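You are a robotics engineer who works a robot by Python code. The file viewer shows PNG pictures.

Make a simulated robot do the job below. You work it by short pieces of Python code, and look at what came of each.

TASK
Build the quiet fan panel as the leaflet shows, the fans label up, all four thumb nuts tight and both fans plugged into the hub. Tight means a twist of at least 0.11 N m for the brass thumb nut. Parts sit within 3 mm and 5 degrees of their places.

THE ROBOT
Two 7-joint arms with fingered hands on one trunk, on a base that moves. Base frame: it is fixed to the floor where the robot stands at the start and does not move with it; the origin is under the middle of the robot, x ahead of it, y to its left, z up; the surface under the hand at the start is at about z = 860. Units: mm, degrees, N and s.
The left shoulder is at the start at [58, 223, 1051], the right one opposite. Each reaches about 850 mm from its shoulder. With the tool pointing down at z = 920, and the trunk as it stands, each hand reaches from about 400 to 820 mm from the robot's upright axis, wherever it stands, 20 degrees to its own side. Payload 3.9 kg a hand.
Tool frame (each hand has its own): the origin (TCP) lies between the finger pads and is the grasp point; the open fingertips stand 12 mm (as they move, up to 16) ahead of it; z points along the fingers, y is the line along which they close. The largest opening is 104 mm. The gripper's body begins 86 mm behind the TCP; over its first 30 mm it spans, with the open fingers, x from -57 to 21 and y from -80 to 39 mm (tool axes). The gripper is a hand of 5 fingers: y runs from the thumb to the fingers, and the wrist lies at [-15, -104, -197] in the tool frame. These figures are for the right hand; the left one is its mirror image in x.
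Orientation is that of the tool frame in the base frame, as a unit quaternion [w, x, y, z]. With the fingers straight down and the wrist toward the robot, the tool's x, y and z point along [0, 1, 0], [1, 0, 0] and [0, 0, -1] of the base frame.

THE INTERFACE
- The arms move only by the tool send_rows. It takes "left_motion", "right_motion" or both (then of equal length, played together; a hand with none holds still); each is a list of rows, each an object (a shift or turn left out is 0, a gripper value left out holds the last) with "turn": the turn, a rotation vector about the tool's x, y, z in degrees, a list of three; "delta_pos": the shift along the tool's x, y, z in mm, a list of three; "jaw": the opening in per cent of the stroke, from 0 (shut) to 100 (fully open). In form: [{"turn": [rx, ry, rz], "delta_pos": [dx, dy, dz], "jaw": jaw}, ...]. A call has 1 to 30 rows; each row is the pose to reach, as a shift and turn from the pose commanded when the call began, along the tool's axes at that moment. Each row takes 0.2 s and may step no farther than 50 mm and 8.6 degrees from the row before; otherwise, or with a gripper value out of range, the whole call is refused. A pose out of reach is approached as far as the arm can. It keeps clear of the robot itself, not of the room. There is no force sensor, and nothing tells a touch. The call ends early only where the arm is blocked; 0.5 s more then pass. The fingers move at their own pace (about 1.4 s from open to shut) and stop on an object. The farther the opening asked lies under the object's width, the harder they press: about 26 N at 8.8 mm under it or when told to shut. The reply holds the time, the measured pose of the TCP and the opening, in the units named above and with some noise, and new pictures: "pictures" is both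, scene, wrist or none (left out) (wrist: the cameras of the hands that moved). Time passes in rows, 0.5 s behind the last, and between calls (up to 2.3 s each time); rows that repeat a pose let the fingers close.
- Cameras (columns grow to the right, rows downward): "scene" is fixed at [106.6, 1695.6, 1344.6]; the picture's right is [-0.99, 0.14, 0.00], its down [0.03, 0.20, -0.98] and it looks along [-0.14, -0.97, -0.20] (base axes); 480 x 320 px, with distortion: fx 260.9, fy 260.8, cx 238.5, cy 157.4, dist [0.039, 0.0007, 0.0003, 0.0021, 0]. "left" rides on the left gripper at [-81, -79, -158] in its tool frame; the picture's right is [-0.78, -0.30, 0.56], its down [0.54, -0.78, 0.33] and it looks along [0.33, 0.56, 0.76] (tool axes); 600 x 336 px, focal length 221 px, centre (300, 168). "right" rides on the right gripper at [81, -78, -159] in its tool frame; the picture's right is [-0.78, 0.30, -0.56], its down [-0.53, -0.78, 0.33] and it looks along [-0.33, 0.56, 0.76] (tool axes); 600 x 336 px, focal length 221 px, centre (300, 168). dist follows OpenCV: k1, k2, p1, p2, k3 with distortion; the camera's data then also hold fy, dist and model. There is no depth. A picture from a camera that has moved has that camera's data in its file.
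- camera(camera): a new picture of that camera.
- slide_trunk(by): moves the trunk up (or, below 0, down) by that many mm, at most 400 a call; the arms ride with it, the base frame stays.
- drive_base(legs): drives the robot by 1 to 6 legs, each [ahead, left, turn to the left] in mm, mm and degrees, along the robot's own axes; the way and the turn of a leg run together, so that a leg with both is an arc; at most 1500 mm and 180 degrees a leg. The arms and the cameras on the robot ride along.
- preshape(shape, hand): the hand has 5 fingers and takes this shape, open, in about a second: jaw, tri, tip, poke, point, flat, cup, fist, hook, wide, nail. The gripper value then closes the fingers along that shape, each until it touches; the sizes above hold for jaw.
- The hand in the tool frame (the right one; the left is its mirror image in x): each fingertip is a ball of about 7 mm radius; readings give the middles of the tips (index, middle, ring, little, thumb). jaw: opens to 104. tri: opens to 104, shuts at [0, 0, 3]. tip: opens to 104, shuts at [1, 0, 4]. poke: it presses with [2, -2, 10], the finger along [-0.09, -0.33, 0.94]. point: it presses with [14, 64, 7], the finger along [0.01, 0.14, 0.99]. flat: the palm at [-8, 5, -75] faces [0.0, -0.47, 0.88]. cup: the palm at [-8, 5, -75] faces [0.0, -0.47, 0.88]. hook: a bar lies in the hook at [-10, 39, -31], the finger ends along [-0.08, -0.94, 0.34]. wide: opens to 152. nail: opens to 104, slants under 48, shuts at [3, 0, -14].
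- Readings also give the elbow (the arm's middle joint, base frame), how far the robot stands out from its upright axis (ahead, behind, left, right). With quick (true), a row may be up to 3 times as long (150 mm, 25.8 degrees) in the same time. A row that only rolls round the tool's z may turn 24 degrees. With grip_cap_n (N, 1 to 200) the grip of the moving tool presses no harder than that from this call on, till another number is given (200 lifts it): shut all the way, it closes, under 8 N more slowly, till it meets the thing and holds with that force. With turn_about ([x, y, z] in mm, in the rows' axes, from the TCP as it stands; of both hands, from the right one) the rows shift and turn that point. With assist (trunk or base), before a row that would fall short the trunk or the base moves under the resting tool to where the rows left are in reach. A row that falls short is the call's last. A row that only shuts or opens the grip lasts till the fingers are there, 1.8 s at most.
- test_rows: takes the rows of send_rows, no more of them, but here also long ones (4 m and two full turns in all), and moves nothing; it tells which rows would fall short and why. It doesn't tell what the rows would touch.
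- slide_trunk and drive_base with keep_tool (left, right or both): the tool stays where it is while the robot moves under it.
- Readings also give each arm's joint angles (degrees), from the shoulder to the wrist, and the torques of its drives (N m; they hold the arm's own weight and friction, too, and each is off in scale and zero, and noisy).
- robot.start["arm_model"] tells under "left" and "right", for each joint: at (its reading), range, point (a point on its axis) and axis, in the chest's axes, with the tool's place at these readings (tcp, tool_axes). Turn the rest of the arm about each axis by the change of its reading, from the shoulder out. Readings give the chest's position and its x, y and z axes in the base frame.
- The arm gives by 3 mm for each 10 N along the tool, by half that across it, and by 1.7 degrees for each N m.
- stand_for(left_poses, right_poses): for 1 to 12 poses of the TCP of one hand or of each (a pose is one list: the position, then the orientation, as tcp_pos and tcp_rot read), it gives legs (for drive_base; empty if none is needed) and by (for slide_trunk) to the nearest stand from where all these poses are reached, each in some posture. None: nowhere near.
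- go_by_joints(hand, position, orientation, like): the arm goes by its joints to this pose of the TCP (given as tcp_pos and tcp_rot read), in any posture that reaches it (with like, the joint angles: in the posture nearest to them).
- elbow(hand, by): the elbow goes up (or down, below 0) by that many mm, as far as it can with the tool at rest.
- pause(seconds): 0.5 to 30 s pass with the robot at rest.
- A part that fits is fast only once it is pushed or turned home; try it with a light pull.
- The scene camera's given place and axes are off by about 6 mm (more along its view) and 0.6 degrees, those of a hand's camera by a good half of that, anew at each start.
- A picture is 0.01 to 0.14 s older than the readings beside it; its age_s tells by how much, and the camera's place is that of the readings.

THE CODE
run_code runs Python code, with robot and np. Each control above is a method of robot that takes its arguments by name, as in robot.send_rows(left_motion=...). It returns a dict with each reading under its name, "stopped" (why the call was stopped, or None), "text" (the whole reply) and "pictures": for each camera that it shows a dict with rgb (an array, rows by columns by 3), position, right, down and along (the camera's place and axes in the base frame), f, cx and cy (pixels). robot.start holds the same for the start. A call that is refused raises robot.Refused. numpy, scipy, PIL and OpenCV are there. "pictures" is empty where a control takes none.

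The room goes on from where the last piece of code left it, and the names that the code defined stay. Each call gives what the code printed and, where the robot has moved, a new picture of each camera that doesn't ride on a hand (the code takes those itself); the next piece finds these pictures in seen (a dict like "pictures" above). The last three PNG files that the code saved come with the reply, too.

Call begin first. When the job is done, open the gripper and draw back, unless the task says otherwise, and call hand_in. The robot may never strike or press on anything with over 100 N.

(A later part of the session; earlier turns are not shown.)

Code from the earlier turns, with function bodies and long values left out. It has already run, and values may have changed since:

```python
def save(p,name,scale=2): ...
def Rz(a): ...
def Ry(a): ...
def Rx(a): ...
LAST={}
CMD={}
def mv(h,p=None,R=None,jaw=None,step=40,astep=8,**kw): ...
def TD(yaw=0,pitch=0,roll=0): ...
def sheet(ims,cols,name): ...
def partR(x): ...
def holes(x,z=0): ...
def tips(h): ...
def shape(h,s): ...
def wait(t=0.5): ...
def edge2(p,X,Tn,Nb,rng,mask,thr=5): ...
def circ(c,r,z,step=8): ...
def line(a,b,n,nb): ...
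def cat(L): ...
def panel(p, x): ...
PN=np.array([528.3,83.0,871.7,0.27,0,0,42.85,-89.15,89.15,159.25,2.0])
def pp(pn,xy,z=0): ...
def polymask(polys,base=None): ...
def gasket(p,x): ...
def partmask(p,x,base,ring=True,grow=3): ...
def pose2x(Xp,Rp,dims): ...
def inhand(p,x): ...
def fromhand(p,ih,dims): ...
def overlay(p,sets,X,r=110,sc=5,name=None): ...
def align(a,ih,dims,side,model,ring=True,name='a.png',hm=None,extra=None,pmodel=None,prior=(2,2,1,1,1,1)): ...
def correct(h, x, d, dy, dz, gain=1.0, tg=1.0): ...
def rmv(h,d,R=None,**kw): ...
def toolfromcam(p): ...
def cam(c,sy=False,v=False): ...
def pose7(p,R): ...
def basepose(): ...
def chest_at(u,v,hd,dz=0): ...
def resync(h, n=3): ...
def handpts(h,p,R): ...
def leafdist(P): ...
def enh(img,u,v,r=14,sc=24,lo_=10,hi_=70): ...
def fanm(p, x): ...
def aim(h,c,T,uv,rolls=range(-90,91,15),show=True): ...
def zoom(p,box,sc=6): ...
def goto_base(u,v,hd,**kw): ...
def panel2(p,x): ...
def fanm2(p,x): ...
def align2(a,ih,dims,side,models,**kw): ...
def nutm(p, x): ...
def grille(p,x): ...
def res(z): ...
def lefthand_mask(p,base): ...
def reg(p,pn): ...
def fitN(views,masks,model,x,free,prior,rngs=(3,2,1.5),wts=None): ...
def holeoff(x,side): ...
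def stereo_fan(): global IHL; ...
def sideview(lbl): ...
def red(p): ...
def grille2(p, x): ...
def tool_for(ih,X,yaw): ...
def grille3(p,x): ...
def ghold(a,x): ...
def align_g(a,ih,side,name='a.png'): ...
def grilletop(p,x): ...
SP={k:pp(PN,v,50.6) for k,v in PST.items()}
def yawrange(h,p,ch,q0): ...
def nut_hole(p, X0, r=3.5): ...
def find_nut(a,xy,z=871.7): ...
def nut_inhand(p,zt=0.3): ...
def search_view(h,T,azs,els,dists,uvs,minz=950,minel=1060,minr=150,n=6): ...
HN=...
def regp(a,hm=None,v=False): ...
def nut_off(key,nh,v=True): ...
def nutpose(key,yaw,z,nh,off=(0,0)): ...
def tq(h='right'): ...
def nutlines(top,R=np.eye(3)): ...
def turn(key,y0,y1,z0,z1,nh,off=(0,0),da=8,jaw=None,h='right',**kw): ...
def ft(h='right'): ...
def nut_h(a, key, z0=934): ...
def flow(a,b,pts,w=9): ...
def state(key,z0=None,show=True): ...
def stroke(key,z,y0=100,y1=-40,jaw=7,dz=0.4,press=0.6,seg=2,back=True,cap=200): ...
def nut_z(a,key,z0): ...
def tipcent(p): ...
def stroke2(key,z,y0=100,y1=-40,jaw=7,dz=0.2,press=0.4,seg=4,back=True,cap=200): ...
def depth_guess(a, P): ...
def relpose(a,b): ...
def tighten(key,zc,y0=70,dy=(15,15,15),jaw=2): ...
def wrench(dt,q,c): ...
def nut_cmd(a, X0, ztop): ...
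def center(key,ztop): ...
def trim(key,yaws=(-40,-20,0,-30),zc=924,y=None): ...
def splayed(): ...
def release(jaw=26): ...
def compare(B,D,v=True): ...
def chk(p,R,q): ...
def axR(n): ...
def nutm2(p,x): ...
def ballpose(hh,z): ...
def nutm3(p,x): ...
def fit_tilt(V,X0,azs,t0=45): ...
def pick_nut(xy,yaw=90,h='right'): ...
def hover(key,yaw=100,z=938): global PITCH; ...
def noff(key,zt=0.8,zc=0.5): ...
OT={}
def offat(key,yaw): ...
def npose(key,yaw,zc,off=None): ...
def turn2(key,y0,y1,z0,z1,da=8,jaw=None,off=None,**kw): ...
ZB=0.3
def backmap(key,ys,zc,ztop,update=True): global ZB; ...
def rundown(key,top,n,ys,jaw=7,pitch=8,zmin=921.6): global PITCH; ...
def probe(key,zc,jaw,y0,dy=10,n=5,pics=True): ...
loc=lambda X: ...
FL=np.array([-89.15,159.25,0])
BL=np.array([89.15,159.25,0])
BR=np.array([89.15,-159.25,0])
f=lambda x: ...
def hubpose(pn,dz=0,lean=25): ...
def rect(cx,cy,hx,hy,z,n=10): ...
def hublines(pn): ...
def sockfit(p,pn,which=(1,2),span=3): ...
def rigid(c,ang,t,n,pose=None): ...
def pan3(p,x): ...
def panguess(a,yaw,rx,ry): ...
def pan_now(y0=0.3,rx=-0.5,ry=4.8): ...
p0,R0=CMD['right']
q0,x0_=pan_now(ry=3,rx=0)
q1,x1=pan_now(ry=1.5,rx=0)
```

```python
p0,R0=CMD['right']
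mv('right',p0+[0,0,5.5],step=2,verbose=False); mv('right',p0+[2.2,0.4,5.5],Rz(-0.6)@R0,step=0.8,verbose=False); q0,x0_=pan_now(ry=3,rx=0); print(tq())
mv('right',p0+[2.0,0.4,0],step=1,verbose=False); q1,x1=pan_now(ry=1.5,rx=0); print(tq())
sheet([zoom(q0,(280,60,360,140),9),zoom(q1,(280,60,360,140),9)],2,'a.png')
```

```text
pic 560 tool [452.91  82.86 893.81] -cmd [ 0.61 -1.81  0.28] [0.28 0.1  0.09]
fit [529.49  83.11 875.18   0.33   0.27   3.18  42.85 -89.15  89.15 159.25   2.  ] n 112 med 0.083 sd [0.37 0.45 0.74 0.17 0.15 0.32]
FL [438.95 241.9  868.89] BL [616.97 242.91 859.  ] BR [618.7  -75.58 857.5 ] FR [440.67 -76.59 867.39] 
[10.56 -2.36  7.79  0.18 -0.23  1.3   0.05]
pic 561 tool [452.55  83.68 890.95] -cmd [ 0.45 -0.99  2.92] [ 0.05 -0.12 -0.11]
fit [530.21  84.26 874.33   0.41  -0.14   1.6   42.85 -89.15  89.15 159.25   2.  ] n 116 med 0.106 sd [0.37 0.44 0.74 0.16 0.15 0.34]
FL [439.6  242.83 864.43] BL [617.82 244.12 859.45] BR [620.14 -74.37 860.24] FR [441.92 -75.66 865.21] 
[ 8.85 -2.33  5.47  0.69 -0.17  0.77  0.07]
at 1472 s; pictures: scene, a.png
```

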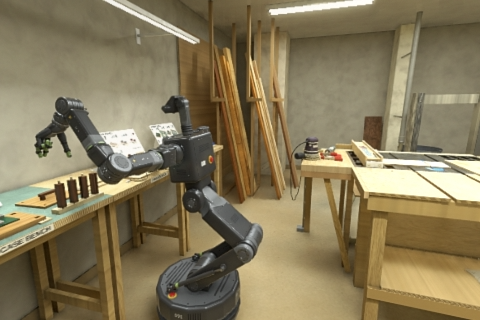

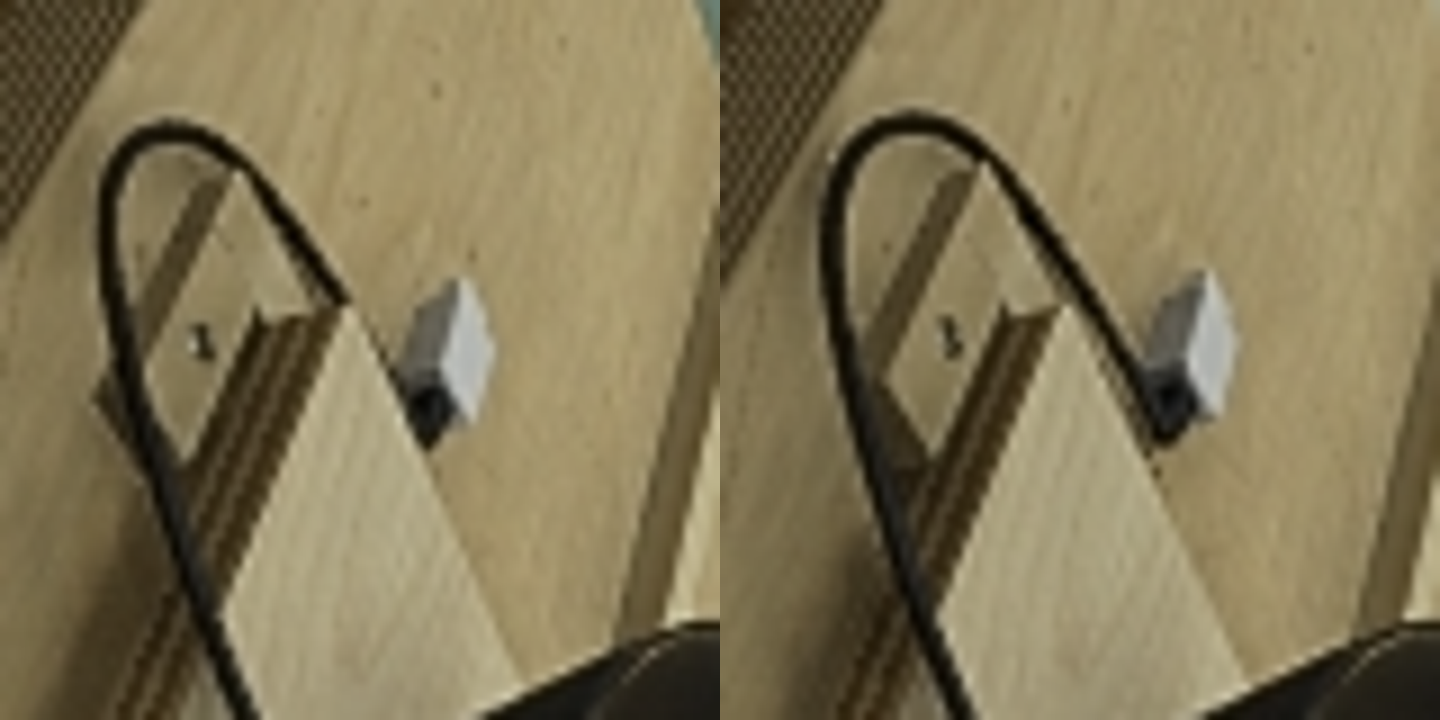

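```python
p0,R0=CMD['right']
mv('right',p0+[0,0,3],step=2,verbose=False); mv('right',p0+[-0.3,1.4,3],step=0.5,verbose=False); q0,x0_=pan_now(ry=2,rx=0); print(tq())
mv('right',p0+[-0.5,1.2,-3],step=1,verbose=False); q1,x1=pan_now(ry=0.5,rx=0); print(tq())
sheet([zoom(q0,(280,60,360,140),9),zoom(q1,(280,60,360,140),9)],2,'a.png')
```

```text
pic 562 tool [452.38  84.38 891.81] -cmd [ 0.58 -1.69  0.77] [ 0.28 -0.06  0.13]
fit [529.89  85.46 873.34   0.74   0.54   2.75  42.85 -89.15  89.15 159.25   2.  ] n 113 med 0.08 sd [0.36 0.47 0.77 0.18 0.16 0.35]
FL [438.28 243.64 867.12] BL [616.36 245.95 858.57] BR [620.35 -72.51 855.59] FR [442.27 -74.82 864.13] 
[ 9.46 -2.72  7.09  1.2   0.06  1.41  0.09]
pic 563 tool [451.99  84.53 888.83] -cmd [ 0.39 -1.34  3.8 ] [-0.43 -0.21 -0.07]
fit [529.75  84.31 874.02   0.44  -0.97   0.45  42.85 -89.15  89.15 159.25   2.  ] n 111 med 0.112 sd [0.35 0.4  0.69 0.14 0.13 0.32]
FL [439.28 242.65 860.01] BL [617.57 244.01 858.61] BR [620.04 -74.44 864.03] FR [441.75 -75.79 865.43] 
[ 6.68 -2.86  4.55  0.31 -0.09  0.97  0.14]
at 1475 s; pictures: scene, a.png
```

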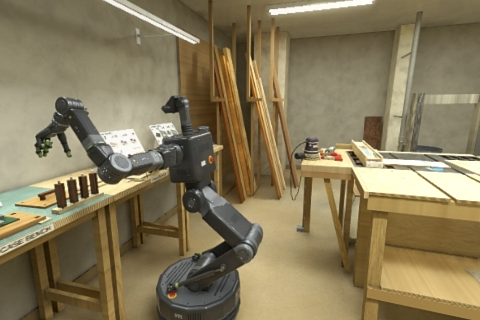

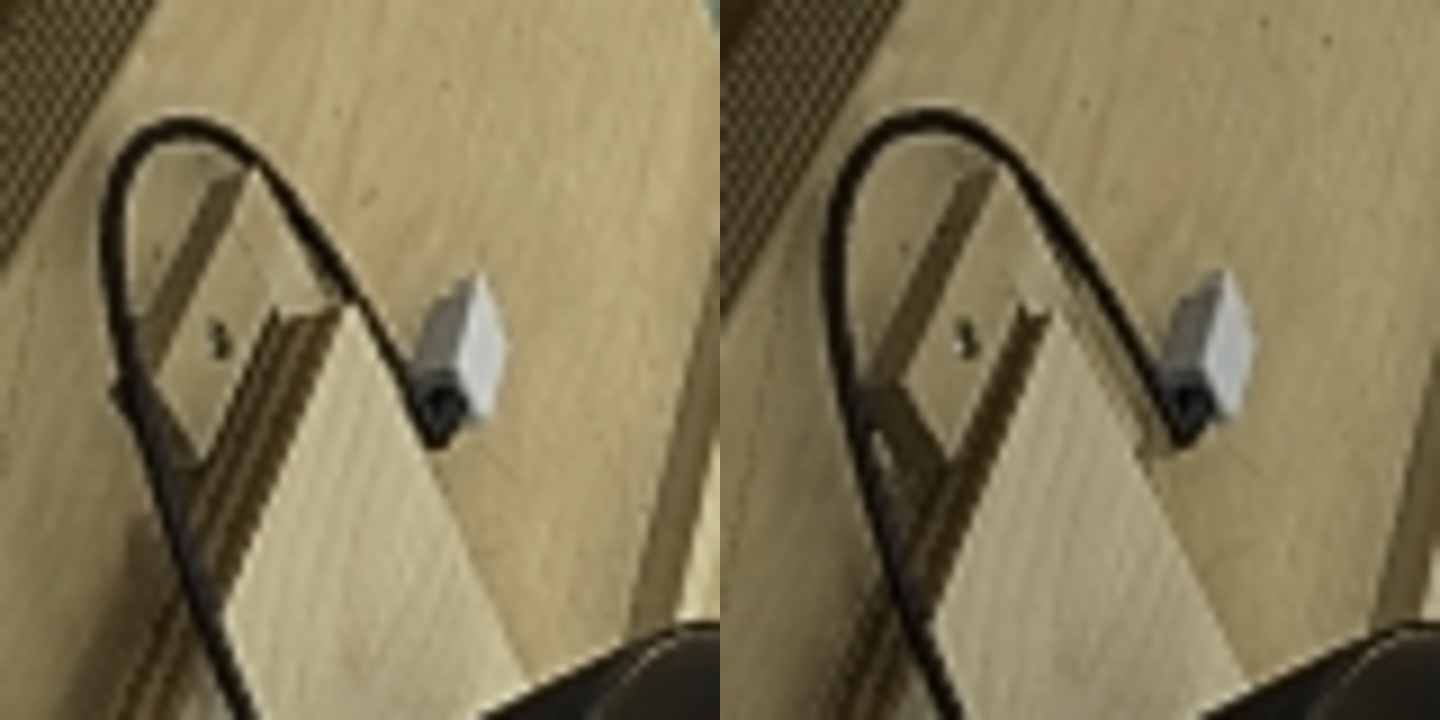

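```python
p0,R0=CMD['right']
mv('right',p0+[0,0,3],step=2,verbose=False); mv('right',p0+[0,2.6,3],step=0.5,verbose=False); q0,x0_=pan_now(ry=1,rx=0); print(tq())
mv('right',p0+[0,2.6,0],step=1,verbose=False); q1,x1=pan_now(ry=0.5,rx=0); print(tq())
sheet([zoom(q0,(280,60,360,140),9),zoom(q1,(280,60,360,140),9)],2,'a.png'); save(q1,'b.png')
```

```text
pic 564 tool [452.11  85.74 890.08] -cmd [ 0.51 -2.73  2.04] [-0.48 -0.09  0.23]
fit [529.8   84.81 874.28   0.47  -0.5    1.18  42.85 -89.15  89.15 159.25   2.  ] n 114 med 0.098 sd [0.35 0.41 0.72 0.15 0.14 0.34]
FL [439.09 243.21 862.73] BL [617.35 244.67 859.04] BR [620.01 -73.81 861.85] FR [441.75 -75.27 865.53] 
[ 8.22 -3.58  6.53  1.48  0.29  2.02  0.28]
pic 565 tool [452.92  86.47 888.37] -cmd [ 1.32 -2.    3.34] [-0.5  -0.18  0.2 ]
fit [530.5   84.53 873.39   0.32  -0.62   1.17  42.85 -89.15  89.15 159.25   2.  ] n 114 med 0.116 sd [0.38 0.46 0.79 0.17 0.16 0.37]
FL [440.2  243.13 861.48] BL [618.46 244.14 857.85] BR [620.32 -74.33 861.3 ] FR [442.06 -75.34 864.93] 
[ 7.96 -3.56  5.02  1.12  0.29  1.29  0.3 ]
at 1478 s; pictures: scene, a.png, b.png
```

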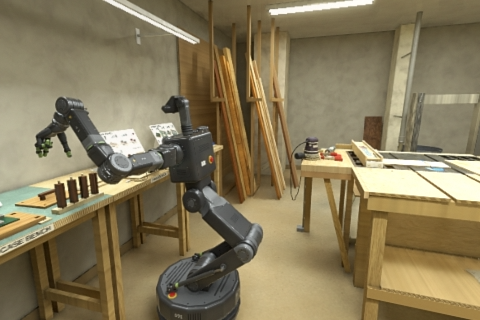

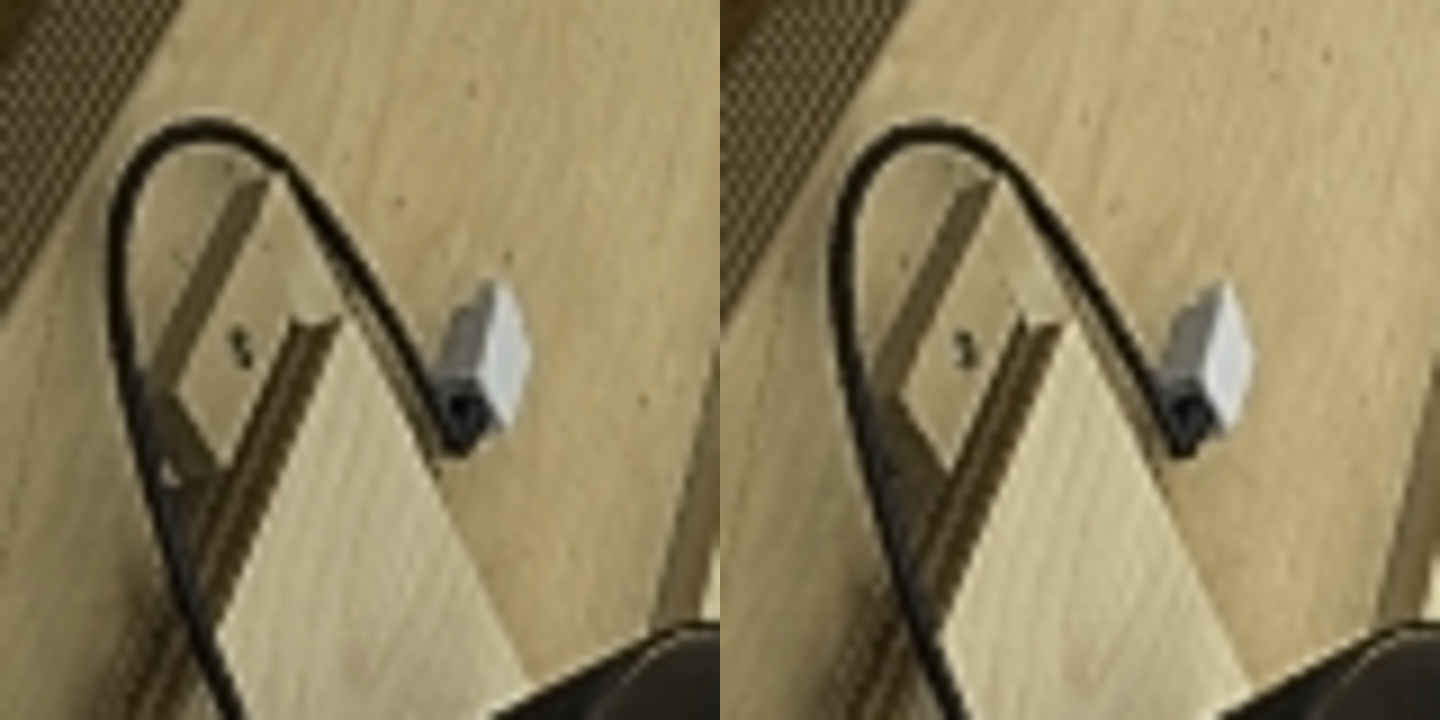

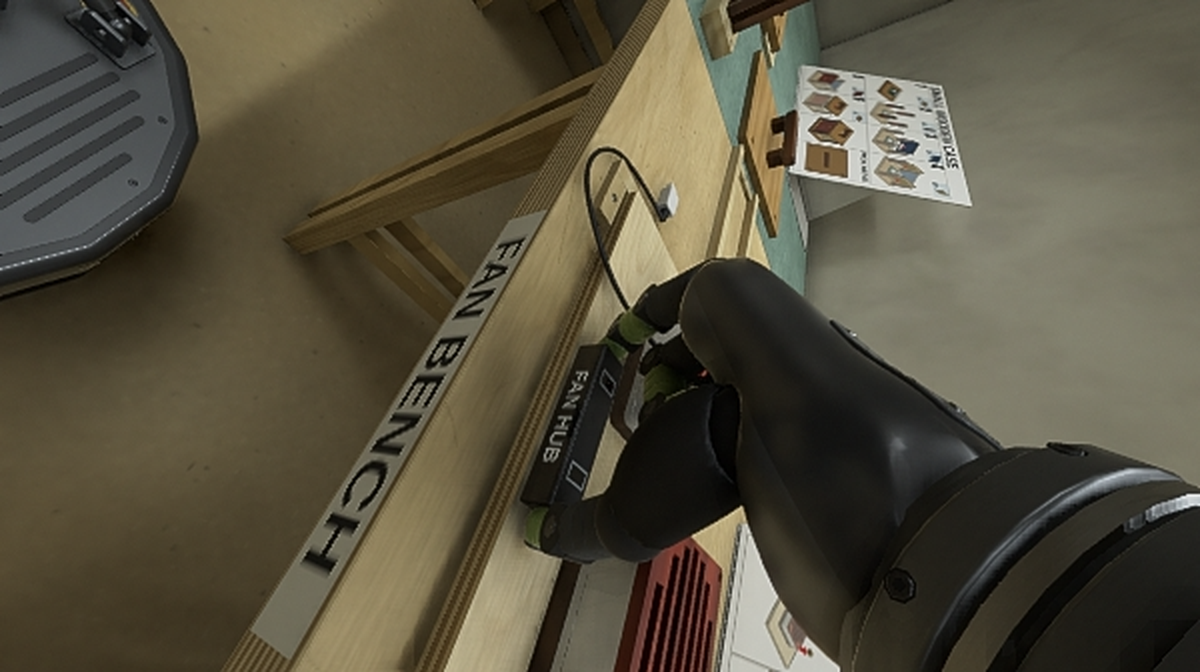

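```python
p0,R0=CMD['right']
mv('right',p0+[0,-1.5,3],step=2,verbose=False); mv('right',jaw=90,verbose=False); wait(0.6); rmv('right',[0,0,70],step=12,verbose=False)
mv('right',[520,-10,990],TD(60),verbose=False); a=cam('right',v=True)
mv('right',[540,-90,960],TD(90),verbose=False); b=cam('right',v=True)
mv('right',[520,-40,980],TD(0),verbose=False); c=cam('right',v=True)
x=PN.copy(); x[2]+=3; x[4]=-1.2; x=fitN([a,b,c],[HN]*3,panel2,x,[0,1,2,3,4,5],[3,3,3,1,1,1],rngs=(4,2.5,1.5,1.2)); print(x,fitN.med)
for nm,L in (('FL',FL),('BL',BL),('BR',BR),('FR',-BL)): print(nm,partR(x)@(L-[0,0,12])+x[:3],end=' ')
save(a,'a.png'); save(b,'b.png'); save(c,'c.png')
```

```text
pic 566 tool [521.06 -11.44 988.91] -cmd [ 1.06 -1.44 -1.09] [0.35 0.05 0.08]
pic 567 tool [540.71 -90.84 958.46] -cmd [ 0.71 -0.84 -1.54] [0.36 0.04 0.07]
pic 568 tool [521.24 -41.78 980.37] -cmd [ 1.24 -1.78  0.37] [-0.02 -0.16 -0.21]
[527.91  82.85 875.83  -0.11  -0.21   2.11  42.85 -89.15  89.15 159.25   2.  ] 0.2435138601178931
FL [438.67 242.23 866.55] BL [616.85 241.88 859.98] BR [616.26 -76.62 861.13] FR [438.08 -76.26 867.69]
at 1488 s; pictures: scene, a.png, b.png, c.png
```

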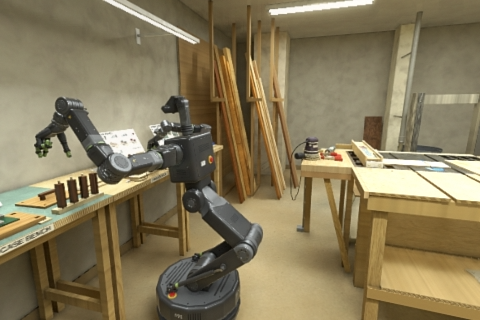

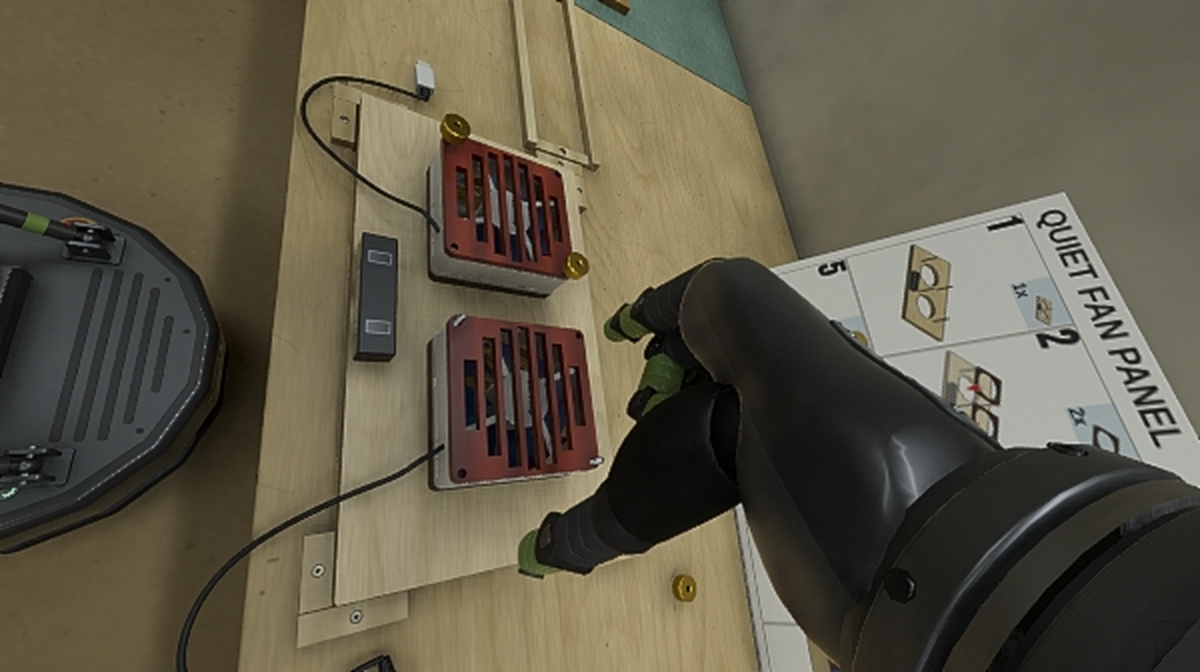

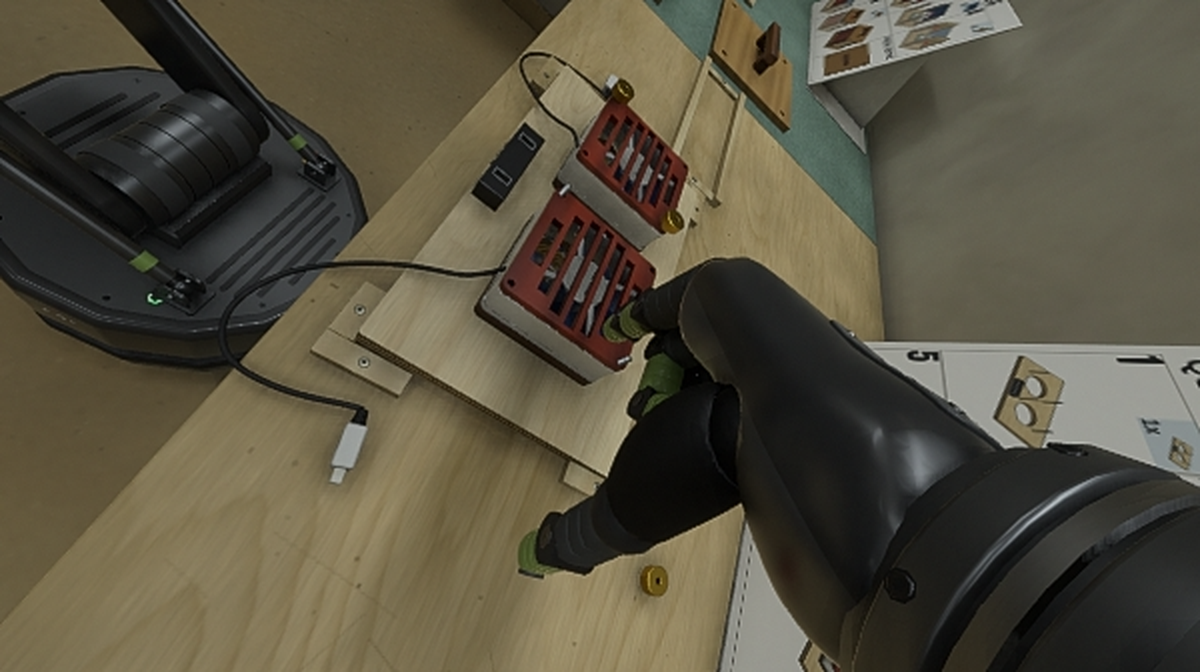

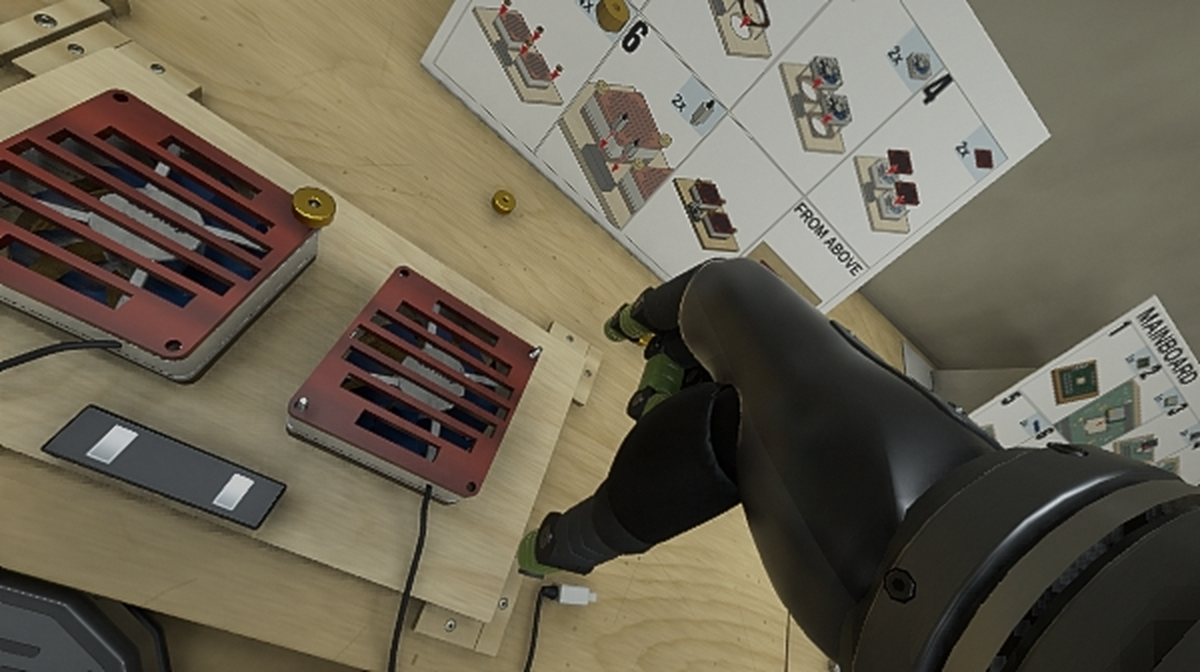

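```python
DD=np.array([-1.1,1.6,0])
mv('right',np.array([415,18,930])+DD,TD(0),jaw=2,verbose=False); wait(0.6); print(np.array(LAST['right_fingertips'])[[0,4]].ravel())
mv('right',np.array([417,18,878])+DD,step=10,verbose=False); a=cam('right',v=True)
mv('right',np.array([427,18,877.5])+DD,step=1); b=cam('right',v=True); print(tq())
rmv('right',[-8,0,0],step=4,verbose=False); rmv('right',[0,0,70],step=15,verbose=False)
def panel_check():
    mv('right',[520,-10,990],TD(60),verbose=False); a=cam('right',v=True)
    mv('right',[520,-40,980],TD(0),verbose=False); c=cam('right',v=True)
    mv('right',[520,120,985],TD(10),verbose=False); b=cam('right',v=True)
    x=PN.copy(); x=fitN([a,b,c],[HN]*3,panel2,x,[0,1,2,3,4,5],[3,3,3,1,1,1],rngs=(5,3,1.5,1.2)); print(x,fitN.med)
    for nm,L in (('FL',FL),('BL',BL),('BR',BR),('FR',-BL)): print(nm,partR(x)@(L-[0,0,12])+x[:3],end=' ')
    save(a,'a.png'); save(b,'b.png'); return x,a,b,c
x,a,b,c=panel_check()
```

```text
STOPPED None | time_s: 1489.4
left_tcp_pos: [705.6, 532.2, 1128.4]
left_tcp_rot: [0.001, 0.796, 0.605, 0.0]
left_finger_gap: 103.0
left_shape: tri
left_fingertips: [[-8.0, 56.9, 4.0], [8.5, 58.8, 4.2], [25.7, -7.4, -54.7], [35.9, -8.1, -61.2], [-0.6, -59.0, 2.1]]
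left_joint angles: [101.8, 89.9, -44.4, 96.5, 85.6, -103.8, 13.0]
left_joint torques: [4.71, -1.93, 5.27, -1.0, -0.27, 0.56, 0.01]
left_elbow: [438.2, 
right t 1489.4 pos [428.84   9.09 935.9 ] err [ 14.94 -10.51   5.9 ] aerr [-0.03 -0.25 -0.07] gap 78.0 q [115.8, 71.7, -95.4, 144.0, 67.5, -81.3, 74.2]
[  0.   53.7   3.9  -0.2 -29.9   3.4]
STOPPED None | time_s: 1491.5
left_tcp_pos: [705.1, 530.9, 1130.2]
left_tcp_rot: [0.001, 0.796, 0.605, 0.0]
left_finger_gap: 103.0
left_shape: tri
left_fingertips: [[-8.0, 56.9, 4.0], [8.5, 58.8, 4.2], [25.7, -7.4, -54.7], [35.9, -8.1, -61.2], [-0.6, -59.0, 2.1]]
left_joint angles: [101.8, 89.9, -44.4, 96.5, 85.5, -103.8, 13.0]
left_joint torques: [5.03, -2.09, 5.34, -1.05, -0.25, 0.59, 0.01]
left_elbow: [437.3,
right t 1491.5 pos [428.65  10.43 932.5 ] err [12.75 -9.17 54.5 ] aerr [0.43 0.68 0.06] gap 51.8 q [115.2, 71.6, -95.7, 143.7, 67.5, -80.8, 74.2]
pic 569 tool [428.63  11.99 933.22] -cmd [-0.02  1.56  0.72] [-0.13  0.04 -0.04]
STOPPED None | time_s: 1496.4
left_tcp_pos: [705.1, 531.0, 1130.1]
left_tcp_rot: [0.001, 0.796, 0.605, 0.0]
left_finger_gap: 103.0
left_shape: tri
left_fingertips: [[-8.0, 56.9, 4.0], [8.5, 58.8, 4.2], [25.7, -7.4, -54.7], [35.9, -8.1, -61.2], [-0.6, -59.0, 2.1]]
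left_joint angles: [101.8, 89.9, -44.4, 96.5, 85.6, -103.8, 13.0]
left_joint torques: [5.33, -2.01, 5.42, -1.06, -0.28, 0.56, 0.0]
left_elbow: [437.3, 
right t 1496.4 pos [430.93  13.59 915.9 ] err [ 3.26 -0.11  3.04] aerr [-0.16 -0.04  0.  ] gap 1.9 q [112.6, 70.9, -97.0, 143.8, 63.6, -79.7, 75.7]
pic 570 tool [429.91  14.67 917.33] -cmd [-1.02  1.08  1.43] [ 0.02  0.08 -0.04]
[ 7.63 -1.66  5.81  0.43 -0.79  0.38  0.01]
STOPPED None | time_s: 1497.1
left_tcp_pos: [705.2, 531.0, 1130.1]
left_tcp_rot: [0.001, 0.796, 0.605, 0.0]
left_finger_gap: 103.0
left_shape: tri
left_fingertips: [[-8.0, 56.9, 4.0], [8.5, 58.8, 4.2], [25.7, -7.4, -54.7], [35.9, -8.1, -61.2], [-0.6, -59.0, 2.1]]
left_joint angles: [101.8, 89.9, -44.4, 96.5, 85.5, -103.8, 13.0]
left_joint torques: [5.17, -2.11, 5.61, -1.05, -0.29, 0.59, 0.02]
left_elbow: [437.3,
right t 1497.1 pos [429.52  12.6  917.3 ] err [ 6.59 -0.99  1.4 ] aerr [-0.24  0.69 -0.06] gap 1.9 q [112.6, 70.6, -97.0, 143.7, 64.2, -80.0, 75.6]
pic 571 tool [520.4  -10.   990.46] -cmd [0.4  0.   0.46] [ 0.31 -0.41 -0.1 ]
pic 572 tool [520.65 -39.3  980.79] -cmd [0.65 0.7  0.79] [ 0.4  -0.53 -0.22]
pic 573 tool [518.78 122.54 985.41] -cmd [-1.22  2.54  0.41] [ 0.05 -0.15 -0.13]
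[528.13  83.22 876.01  -0.11  -0.19   2.01  42.85 -89.15  89.15 159.25   2.  ] 0.2645345254694359
FL [438.9  242.59 866.62] BL [617.09 242.26 860.36] BR [616.53 -76.24 861.42] FR [438.34 -75.91 867.68]
at 1504 s; pictures: scene, a.png, b.png
```

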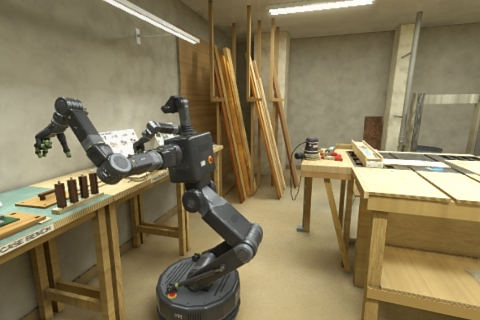

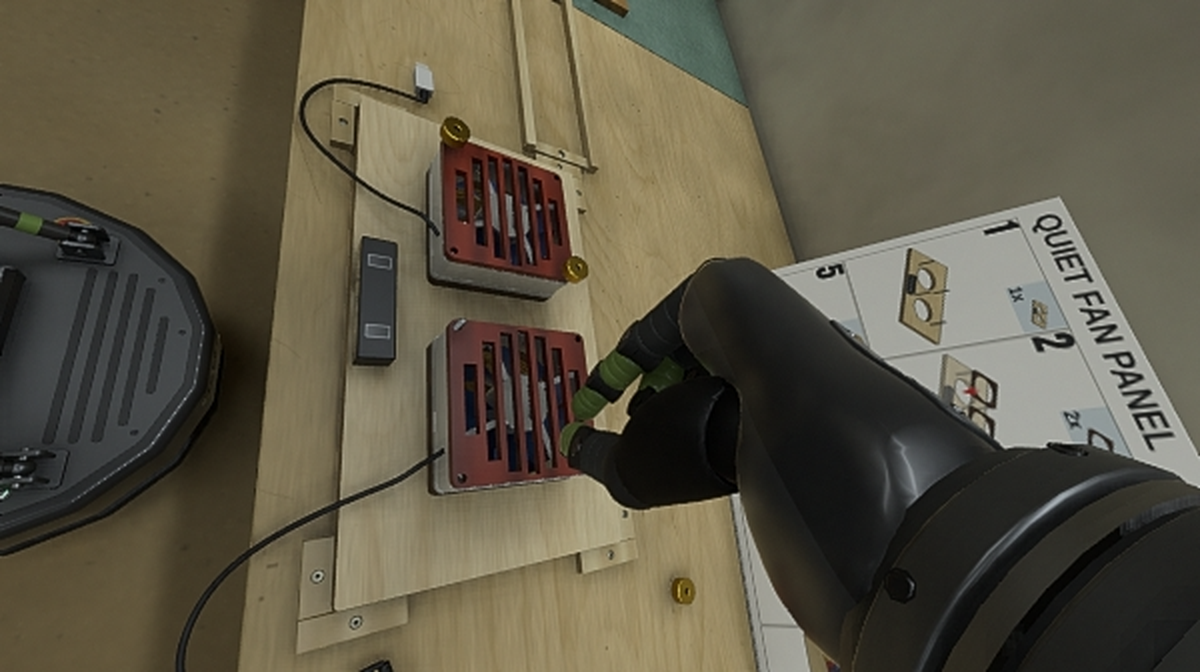

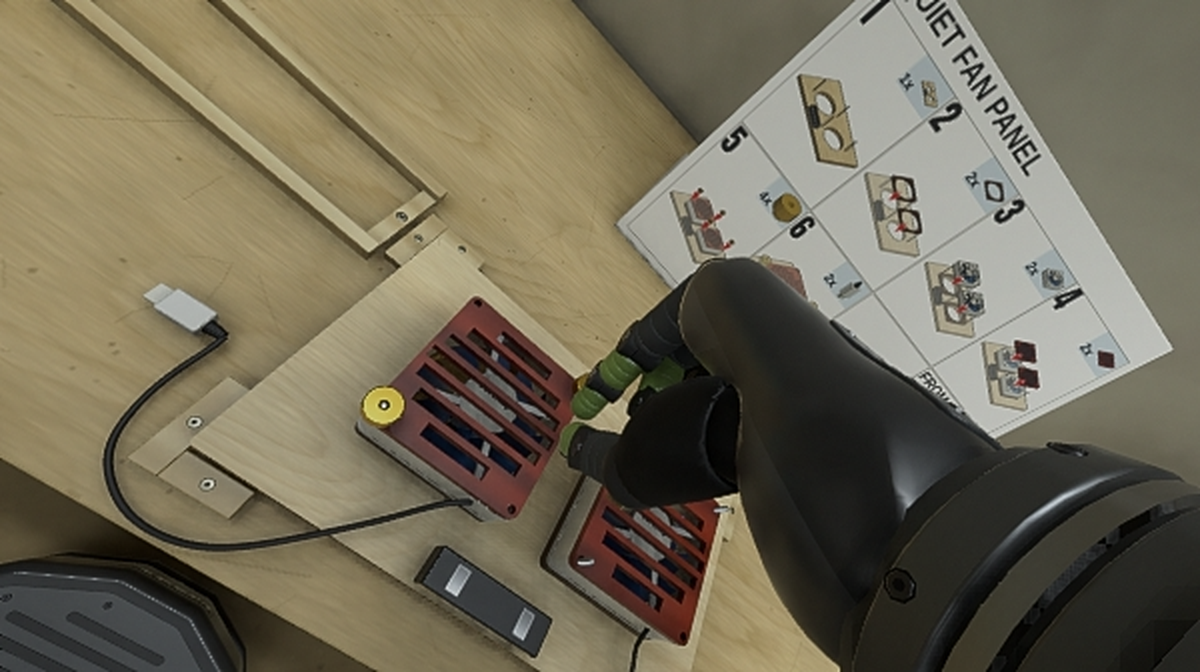

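```python
resync('right',4)
for yaw,lean in ((90,0),(90,15),(70,10),(100,15)):
    R=Ry(-lean)@TD(yaw); print(yaw,lean,chk([424,15,878],R,None)[1])
```

```text
resync [ 0.24  0.55 -0.61] [ 0.16 -0.33 -0.14]
90 0 e 0.1 hand 271 arm 375 q [ 91.  73. -85. 117. 117. -65. -52.] elbow [ 209. -287. 1074.]
90 15 e 0.1 hand 271 arm 418 q [ 95.  80. -89. 128. 107. -53. -54.] elbow [ 169. -299. 1080.]
70 10 e 0.0 hand 261 arm 433 q [ 94.  83. -90. 132.  97. -47. -28.] elbow [ 154. -302. 1080.]
100 15 e 0.0 hand 262 arm 406 q [ 94.  77. -88. 125. 111. -59. -64.] elbow [ 186. -295. 1079.]
at 1507 s; pictures: scene
```

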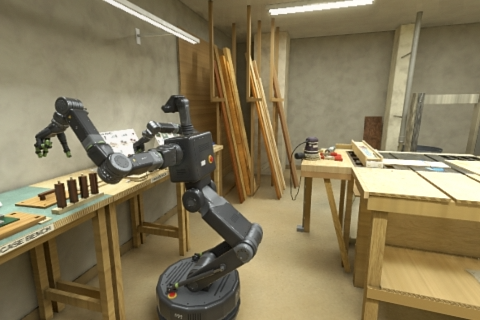

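```python
def must(ok):
    if not ok: raise RuntimeError('move stopped')
Rn_=Ry(-15)@TD(90)
must(mv('right',[470,40,970],TD(70),verbose=False)); must(mv('right',[421,27,920],Rn_,verbose=False)); must(mv('right',[422,27,877],step=10,verbose=False)); a=cam('right',v=True); t0=tq()
must(mv('right',[432.5,27,876.5],step=1)); b=cam('right',v=True); print(wrench(tq()-t0,LAST['right_joint angles'],np.zeros(3)))
sheet([zoom(p,(200,90,370,330),3) for p in (a,b)],2,'c.png')
must(rmv('right',[-8,0,0],step=4,verbose=False)); must(rmv('right',[10,0,70],step=15,verbose=False))
x,a,b,c=panel_check()
```

```text
pic 574 tool [422.58  27.17 877.92] -cmd [0.58 0.17 0.92] [0.19 0.18 0.09]
right t 1514.3 pos [431.91  26.41 877.2 ] err [-0.59 -0.59  0.7 ] aerr [0.2  0.11 0.34] gap 1.9 q [91.6, 77.4, -85.3, 127.5, 105.5, -53.6, -51.1]
pic 575 tool [432.61  26.73 877.16] -cmd [ 0.11 -0.27  0.66] [0.3  0.09 0.34]
[-0.76 -0.1  -1.04  0.06  0.05 -0.06]
pic 576 tool [522.27  -8.75 991.19] -cmd [2.27 1.25 1.19] [-0.1   0.16  0.16]
pic 577 tool [519.98 -39.5  980.27] -cmd [-0.02  0.5   0.27] [-0.27 -0.11 -0.08]
pic 578 tool [519.5  121.72 985.31] -cmd [-0.5   1.72  0.31] [-0.34  0.21 -0.21]
[528.83  83.12 871.47   0.23  -0.08   0.25  42.85 -89.15  89.15 159.25   2.  ] 0.12457853505113597
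FL [438.99 242.   859.64] BL [617.29 242.71 858.86] BR [618.57 -75.79 859.3 ] FR [440.27 -76.5  860.08]
at 1522 s; pictures: scene, c.png, a.png, b.png
```

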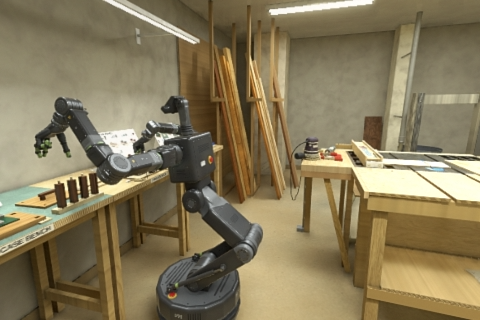

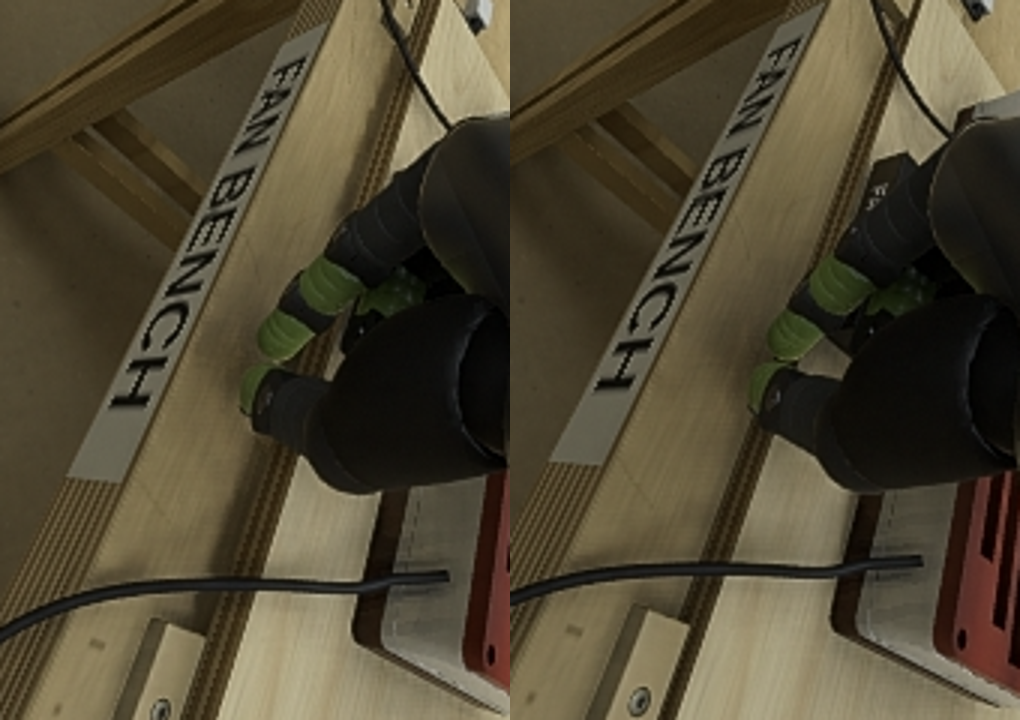

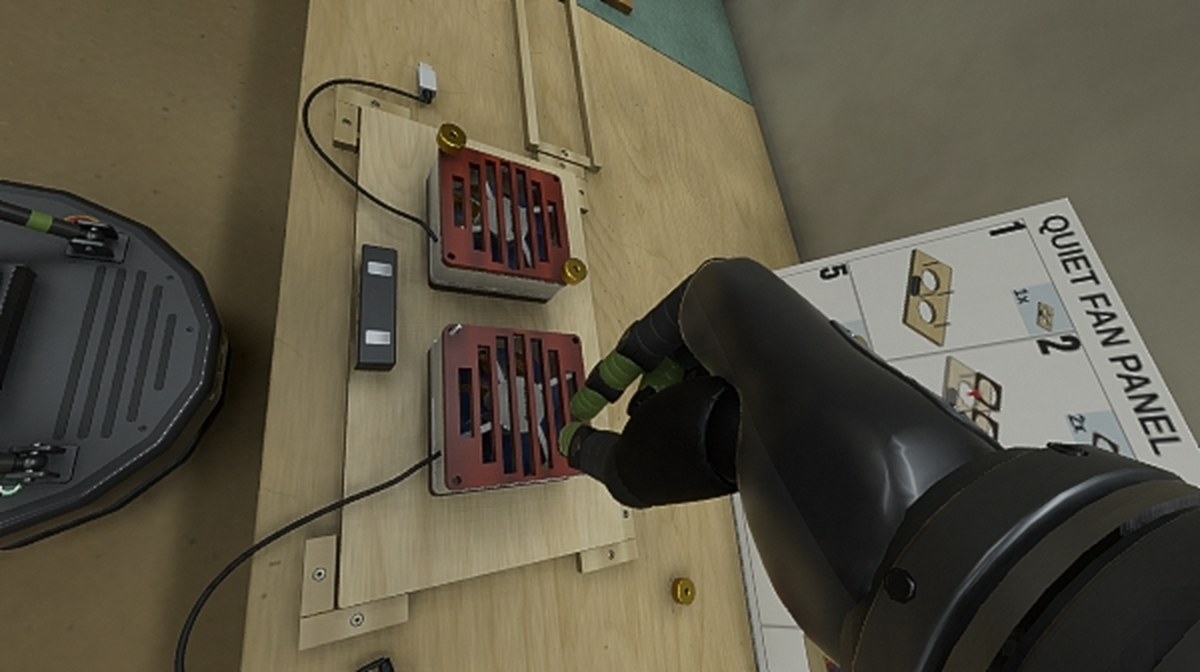

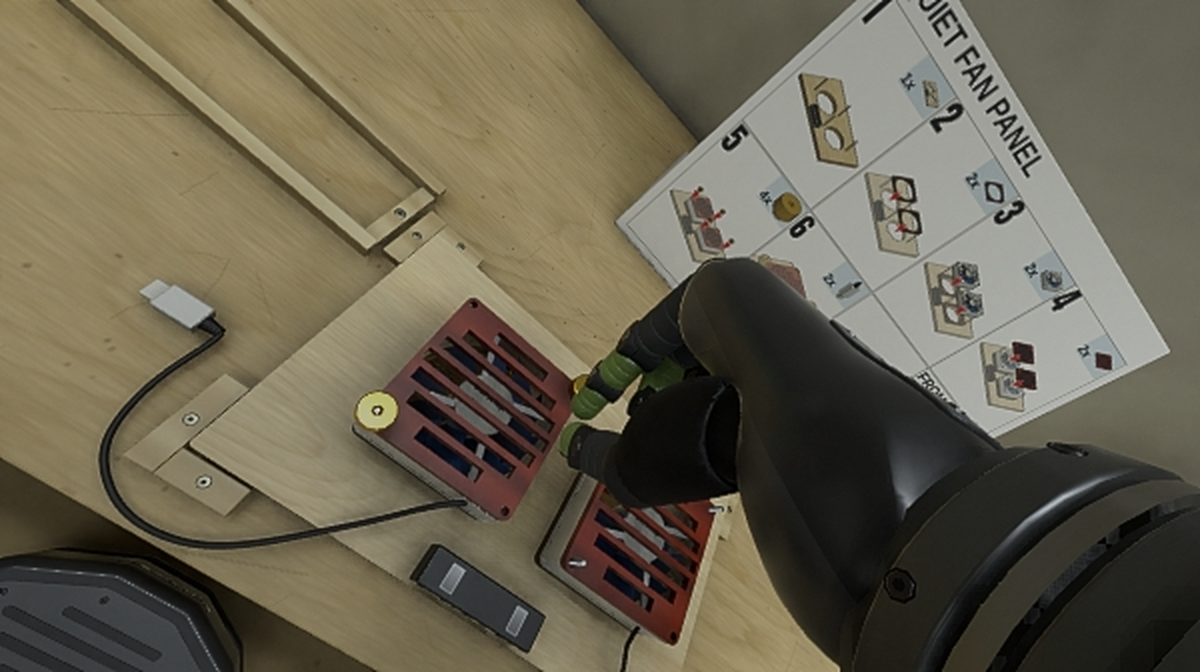

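```python
def release(jaw=26):
    f=ft()
    if f[1]<-1 and f[4]<-1:
        print('both fingers passed the nut',f); raise RuntimeError('look first')
    s=splayed()
    if s: print('slipped',f); mv('right',jaw=12,verbose=False); wait(0.5)
    must(mv('right',jaw=jaw,verbose=False)); wait(0.5); return True
def backmap(key,ys,zc,ztop,update=True,gain=0.5):
    global ZB
    T=[];H=[];Z=[]; y=ys[0]; must(mv('right',*npose(key,y,zc),verbose=False))
    for y1 in ys:
        if y1!=y: must(turn2(key,y,y1,zc,zc)); y=y1
        a=cam('right'); X=nut_cmd(a,SP[key][:2]+offat(key,y),ztop-ZB); T.append([y,*(X[:2]-SP[key][:2])]); q=regp(a)
        if y<115: H.append(nut_z(q,key,ztop))
        Z.append(0.5*(a['toolread'][0][2]+a['tool'][0][2])-CMD['right'][0][2])
    if update: OT[key]=[[t[0],*(gain*np.array(t[1:])+(1-gain)*offat(key,t[0]))] for t in T]; ZB=0.7*ZB+0.3*np.mean(Z)
    print('centres',np.round(T,1).tolist(),'heights',np.round(H,1),'Z',np.round(Z,1),'ZB %.2f'%ZB,'t',LAST['time_s']); return np.mean(H),a
shape('right','tri'); GC=np.array([0.0,2.3,3.2]); PITCH=8; ZB=0.3
OT['B']=[[45,0.8,-0.5],[135,-1.2,-1]]
p,R=npose('B',45,930); must(mv('right',p+[0,0,30],R,jaw=28,verbose=False))
backmap('B',(45,90,135),933,924,gain=1); backmap('B',(135,90,45),924,924,gain=0.8); h,a=backmap('B',(45,90,135),923.5,924)
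top=rundown('B',924.0,2,(45,90,135)); print(top)
```

```text
tri 99.0 [[8.1, 57.9, 3.3], [-8.8, 52.1, 3.2], [-24.9, -6.7, -54.7], [-36.5, -8.2, -62.5], [0.3, -59.0, 2.3]]
centres [[45.0, 0.2, -0.2], [90.0, -0.6, -0.8], [135.0, -1.0, -1.7]] heights [924.2 923.8] Z [ 0.9 -0.5  0.6] ZB 0.31 t 1528.5
centres [[135.0, -1.4, -1.3], [90.0, -0.7, -0.8], [45.0, 0.4, -1.0]] heights [924.2 923.9] Z [ 0.5 -0.   0.4] ZB 0.31 t 1532.6
centres [[45.0, 0.4, -0.5], [90.0, -0.7, -1.0], [135.0, -1.2, -0.9]] heights [924.2 923.9] Z [0.2 1.3 0.2] ZB 0.39 t 1536.7
ft [ 11.2  12.2  -0.4 -11.9] [  8.9  13.7  -0.8 -12. ] [  8.9  13.4   1.7 -11.8]
centres [[45.0, 1.5, -0.6], [90.0, -0.7, -0.6], [135.0, -0.8, -1.5]] heights [924. 924.] Z [-0.3  1.   0.5] ZB 0.39 t 1549.0
ft [ 11.9  11.7   0.6 -13.3] [  9.1  13.7  -1.1 -13.1] [  9.1  13.8   1.8 -12.2]
centres [[45.0, 2.0, -0.3], [90.0, -0.5, -0.5], [135.0, -0.9, -1.4]] heights [924.1 923.8] Z [0.1 0.4 0.5] ZB 0.37 t 1560.5
923.8084384724925
at 1561 s; pictures: scene, a.png
```

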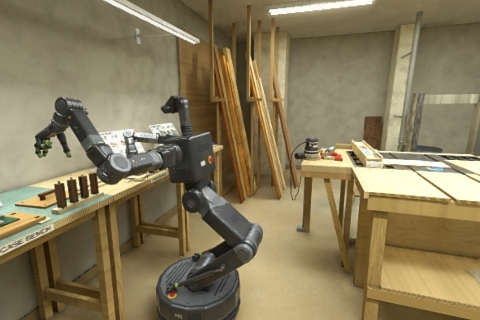

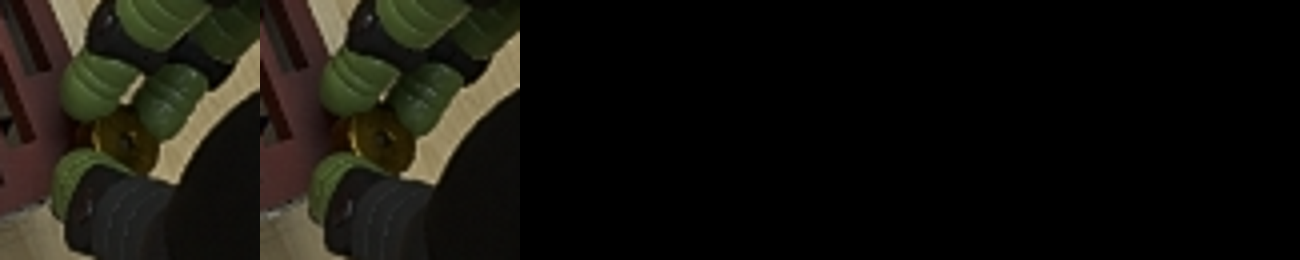

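```python
def probe(key,zc,jaw,y0,dy=10,n=5,pics=True):
    must(mv('right',*npose(key,y0,zc),verbose=False))
    if jaw is not None: must(mv('right',jaw=7,grip_cap_n=200,verbose=False))
    D=[]; y=y0
    for i in range(n):
        must(turn2(key,y,y-dy,zc,zc,da=5,jaw=jaw)); y-=dy; D.append(dict(y=y,tq=tq(),q=LAST['right_joint angles'],ft=ft(),pic=cam('right') if pics else None))
        if jaw is not None and (splayed() or min(ft()[1],ft()[4])<5): break
    if jaw is not None: release()
    must(turn2(key,y,y0,zc+1.5,zc+1.5))
    return D
GC=np.array([0.9,2.3,3.2]); PITCH=10
backmap('B',(135,110,85),922,923.9,gain=0.7); backmap('B',(85,110,135),922,923.9)
B=probe('B',920.2,None,135); DS=[]
for j in (2,1):
    D=probe('B',920.2,j,135); compare(B,D); DS+=D
    if len(D)<5: break
sheet([zoom(d['pic'],(265,175,330,240),4) for d in DS],5,'a.png')
```

```text
centres [[135.0, -1.2, -0.4], [110.0, -0.8, -0.5], [85.0, 0.5, -0.3]] heights [923.3 923.9] Z [ 0.9  0.6 -0.1] ZB 0.40 t 1563.6
centres [[85.0, -0.4, -0.3], [110.0, -0.2, -1.1], [135.0, -0.6, -0.9]] heights [923.7 923.8] Z [0.8 0.7 1.2] ZB 0.56 t 1566.4
125 W [-0.04  0.93 -0.61 -0.    0.03 -0.1 ] shift [-1.33 -1.84  0.61] turn [-0.3  -0.31 -0.55] ft [  9.   11.9   3.7 -11.1  11.3   3.4  -1.5 -10.8   1.5]
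115 W [ 0.62 -0.59 -2.06 -0.07  0.01  0.04] shift [ 0.07 -0.66 -0.22] turn [ 0.25  0.13 -0.24] ft [ 9.8 12.5  4.2 -9.5 10.7  3.2 -1.7 -8.9  1.1]
105 W [ 2.44 -0.79 -0.62  0.01 -0.04  0.14] shift [-1.04 -0.59  0.61] turn [-0.27  0.   -0.25] ft [ 7.4 14.   4.4 -8.9  9.2  2.3 -2.5 -9.6  1.1]
95 W [ 2.75 -1.81 -0.61  0.   -0.07  0.27] shift [-0.91 -0.82  0.46] turn [-0.22  0.14 -0.71] ft [ 7.4 14.   4.4 -8.9  9.2  2.3 -2.5 -9.6  1.1]
85 W [0.86 1.54 2.07 0.02 0.01 0.27] shift [-1.46 -0.89  0.31] turn [-0.53  0.02 -0.65] ft [ 7.4 14.   4.4 -8.9  9.2  2.3 -2.5 -9.6  1.1]
twist by torque, by lag [0.18 0.28]
slipped [10.  14.4  4.1 -6.9  4.5  0.7 -7.1 -3.7 -0.9]
125 W [ 0.54  1.33  0.01  0.01 -0.02  0.06] shift [-0.68 -1.48  0.87] turn [ 0.07 -0.01 -0.53] ft [  8.6  11.4   3.9 -10.5   9.7   3.1  -3.5  -8.9   0.9]
115 W [ 2.74 -0.42 -2.41 -0.07 -0.03  0.1 ] shift [-2.27 -0.91  0.6 ] turn [ 0.25 -0.1  -0.06] ft [10.1 13.3  4.6 -9.3  6.9  2.  -3.6 -9.   0.7]
105 W [12.01 -2.83 -0.66  0.08 -0.01  0.17] shift [-4.32  3.13  1.41] turn [-0.43 -0.12 -0.02] ft [10.  14.4  4.1 -6.9  4.5  0.7 -7.1 -3.7 -0.9]
twist by torque, by lag [0.14 0.01]
at 1594 s; pictures: scene, a.png
```

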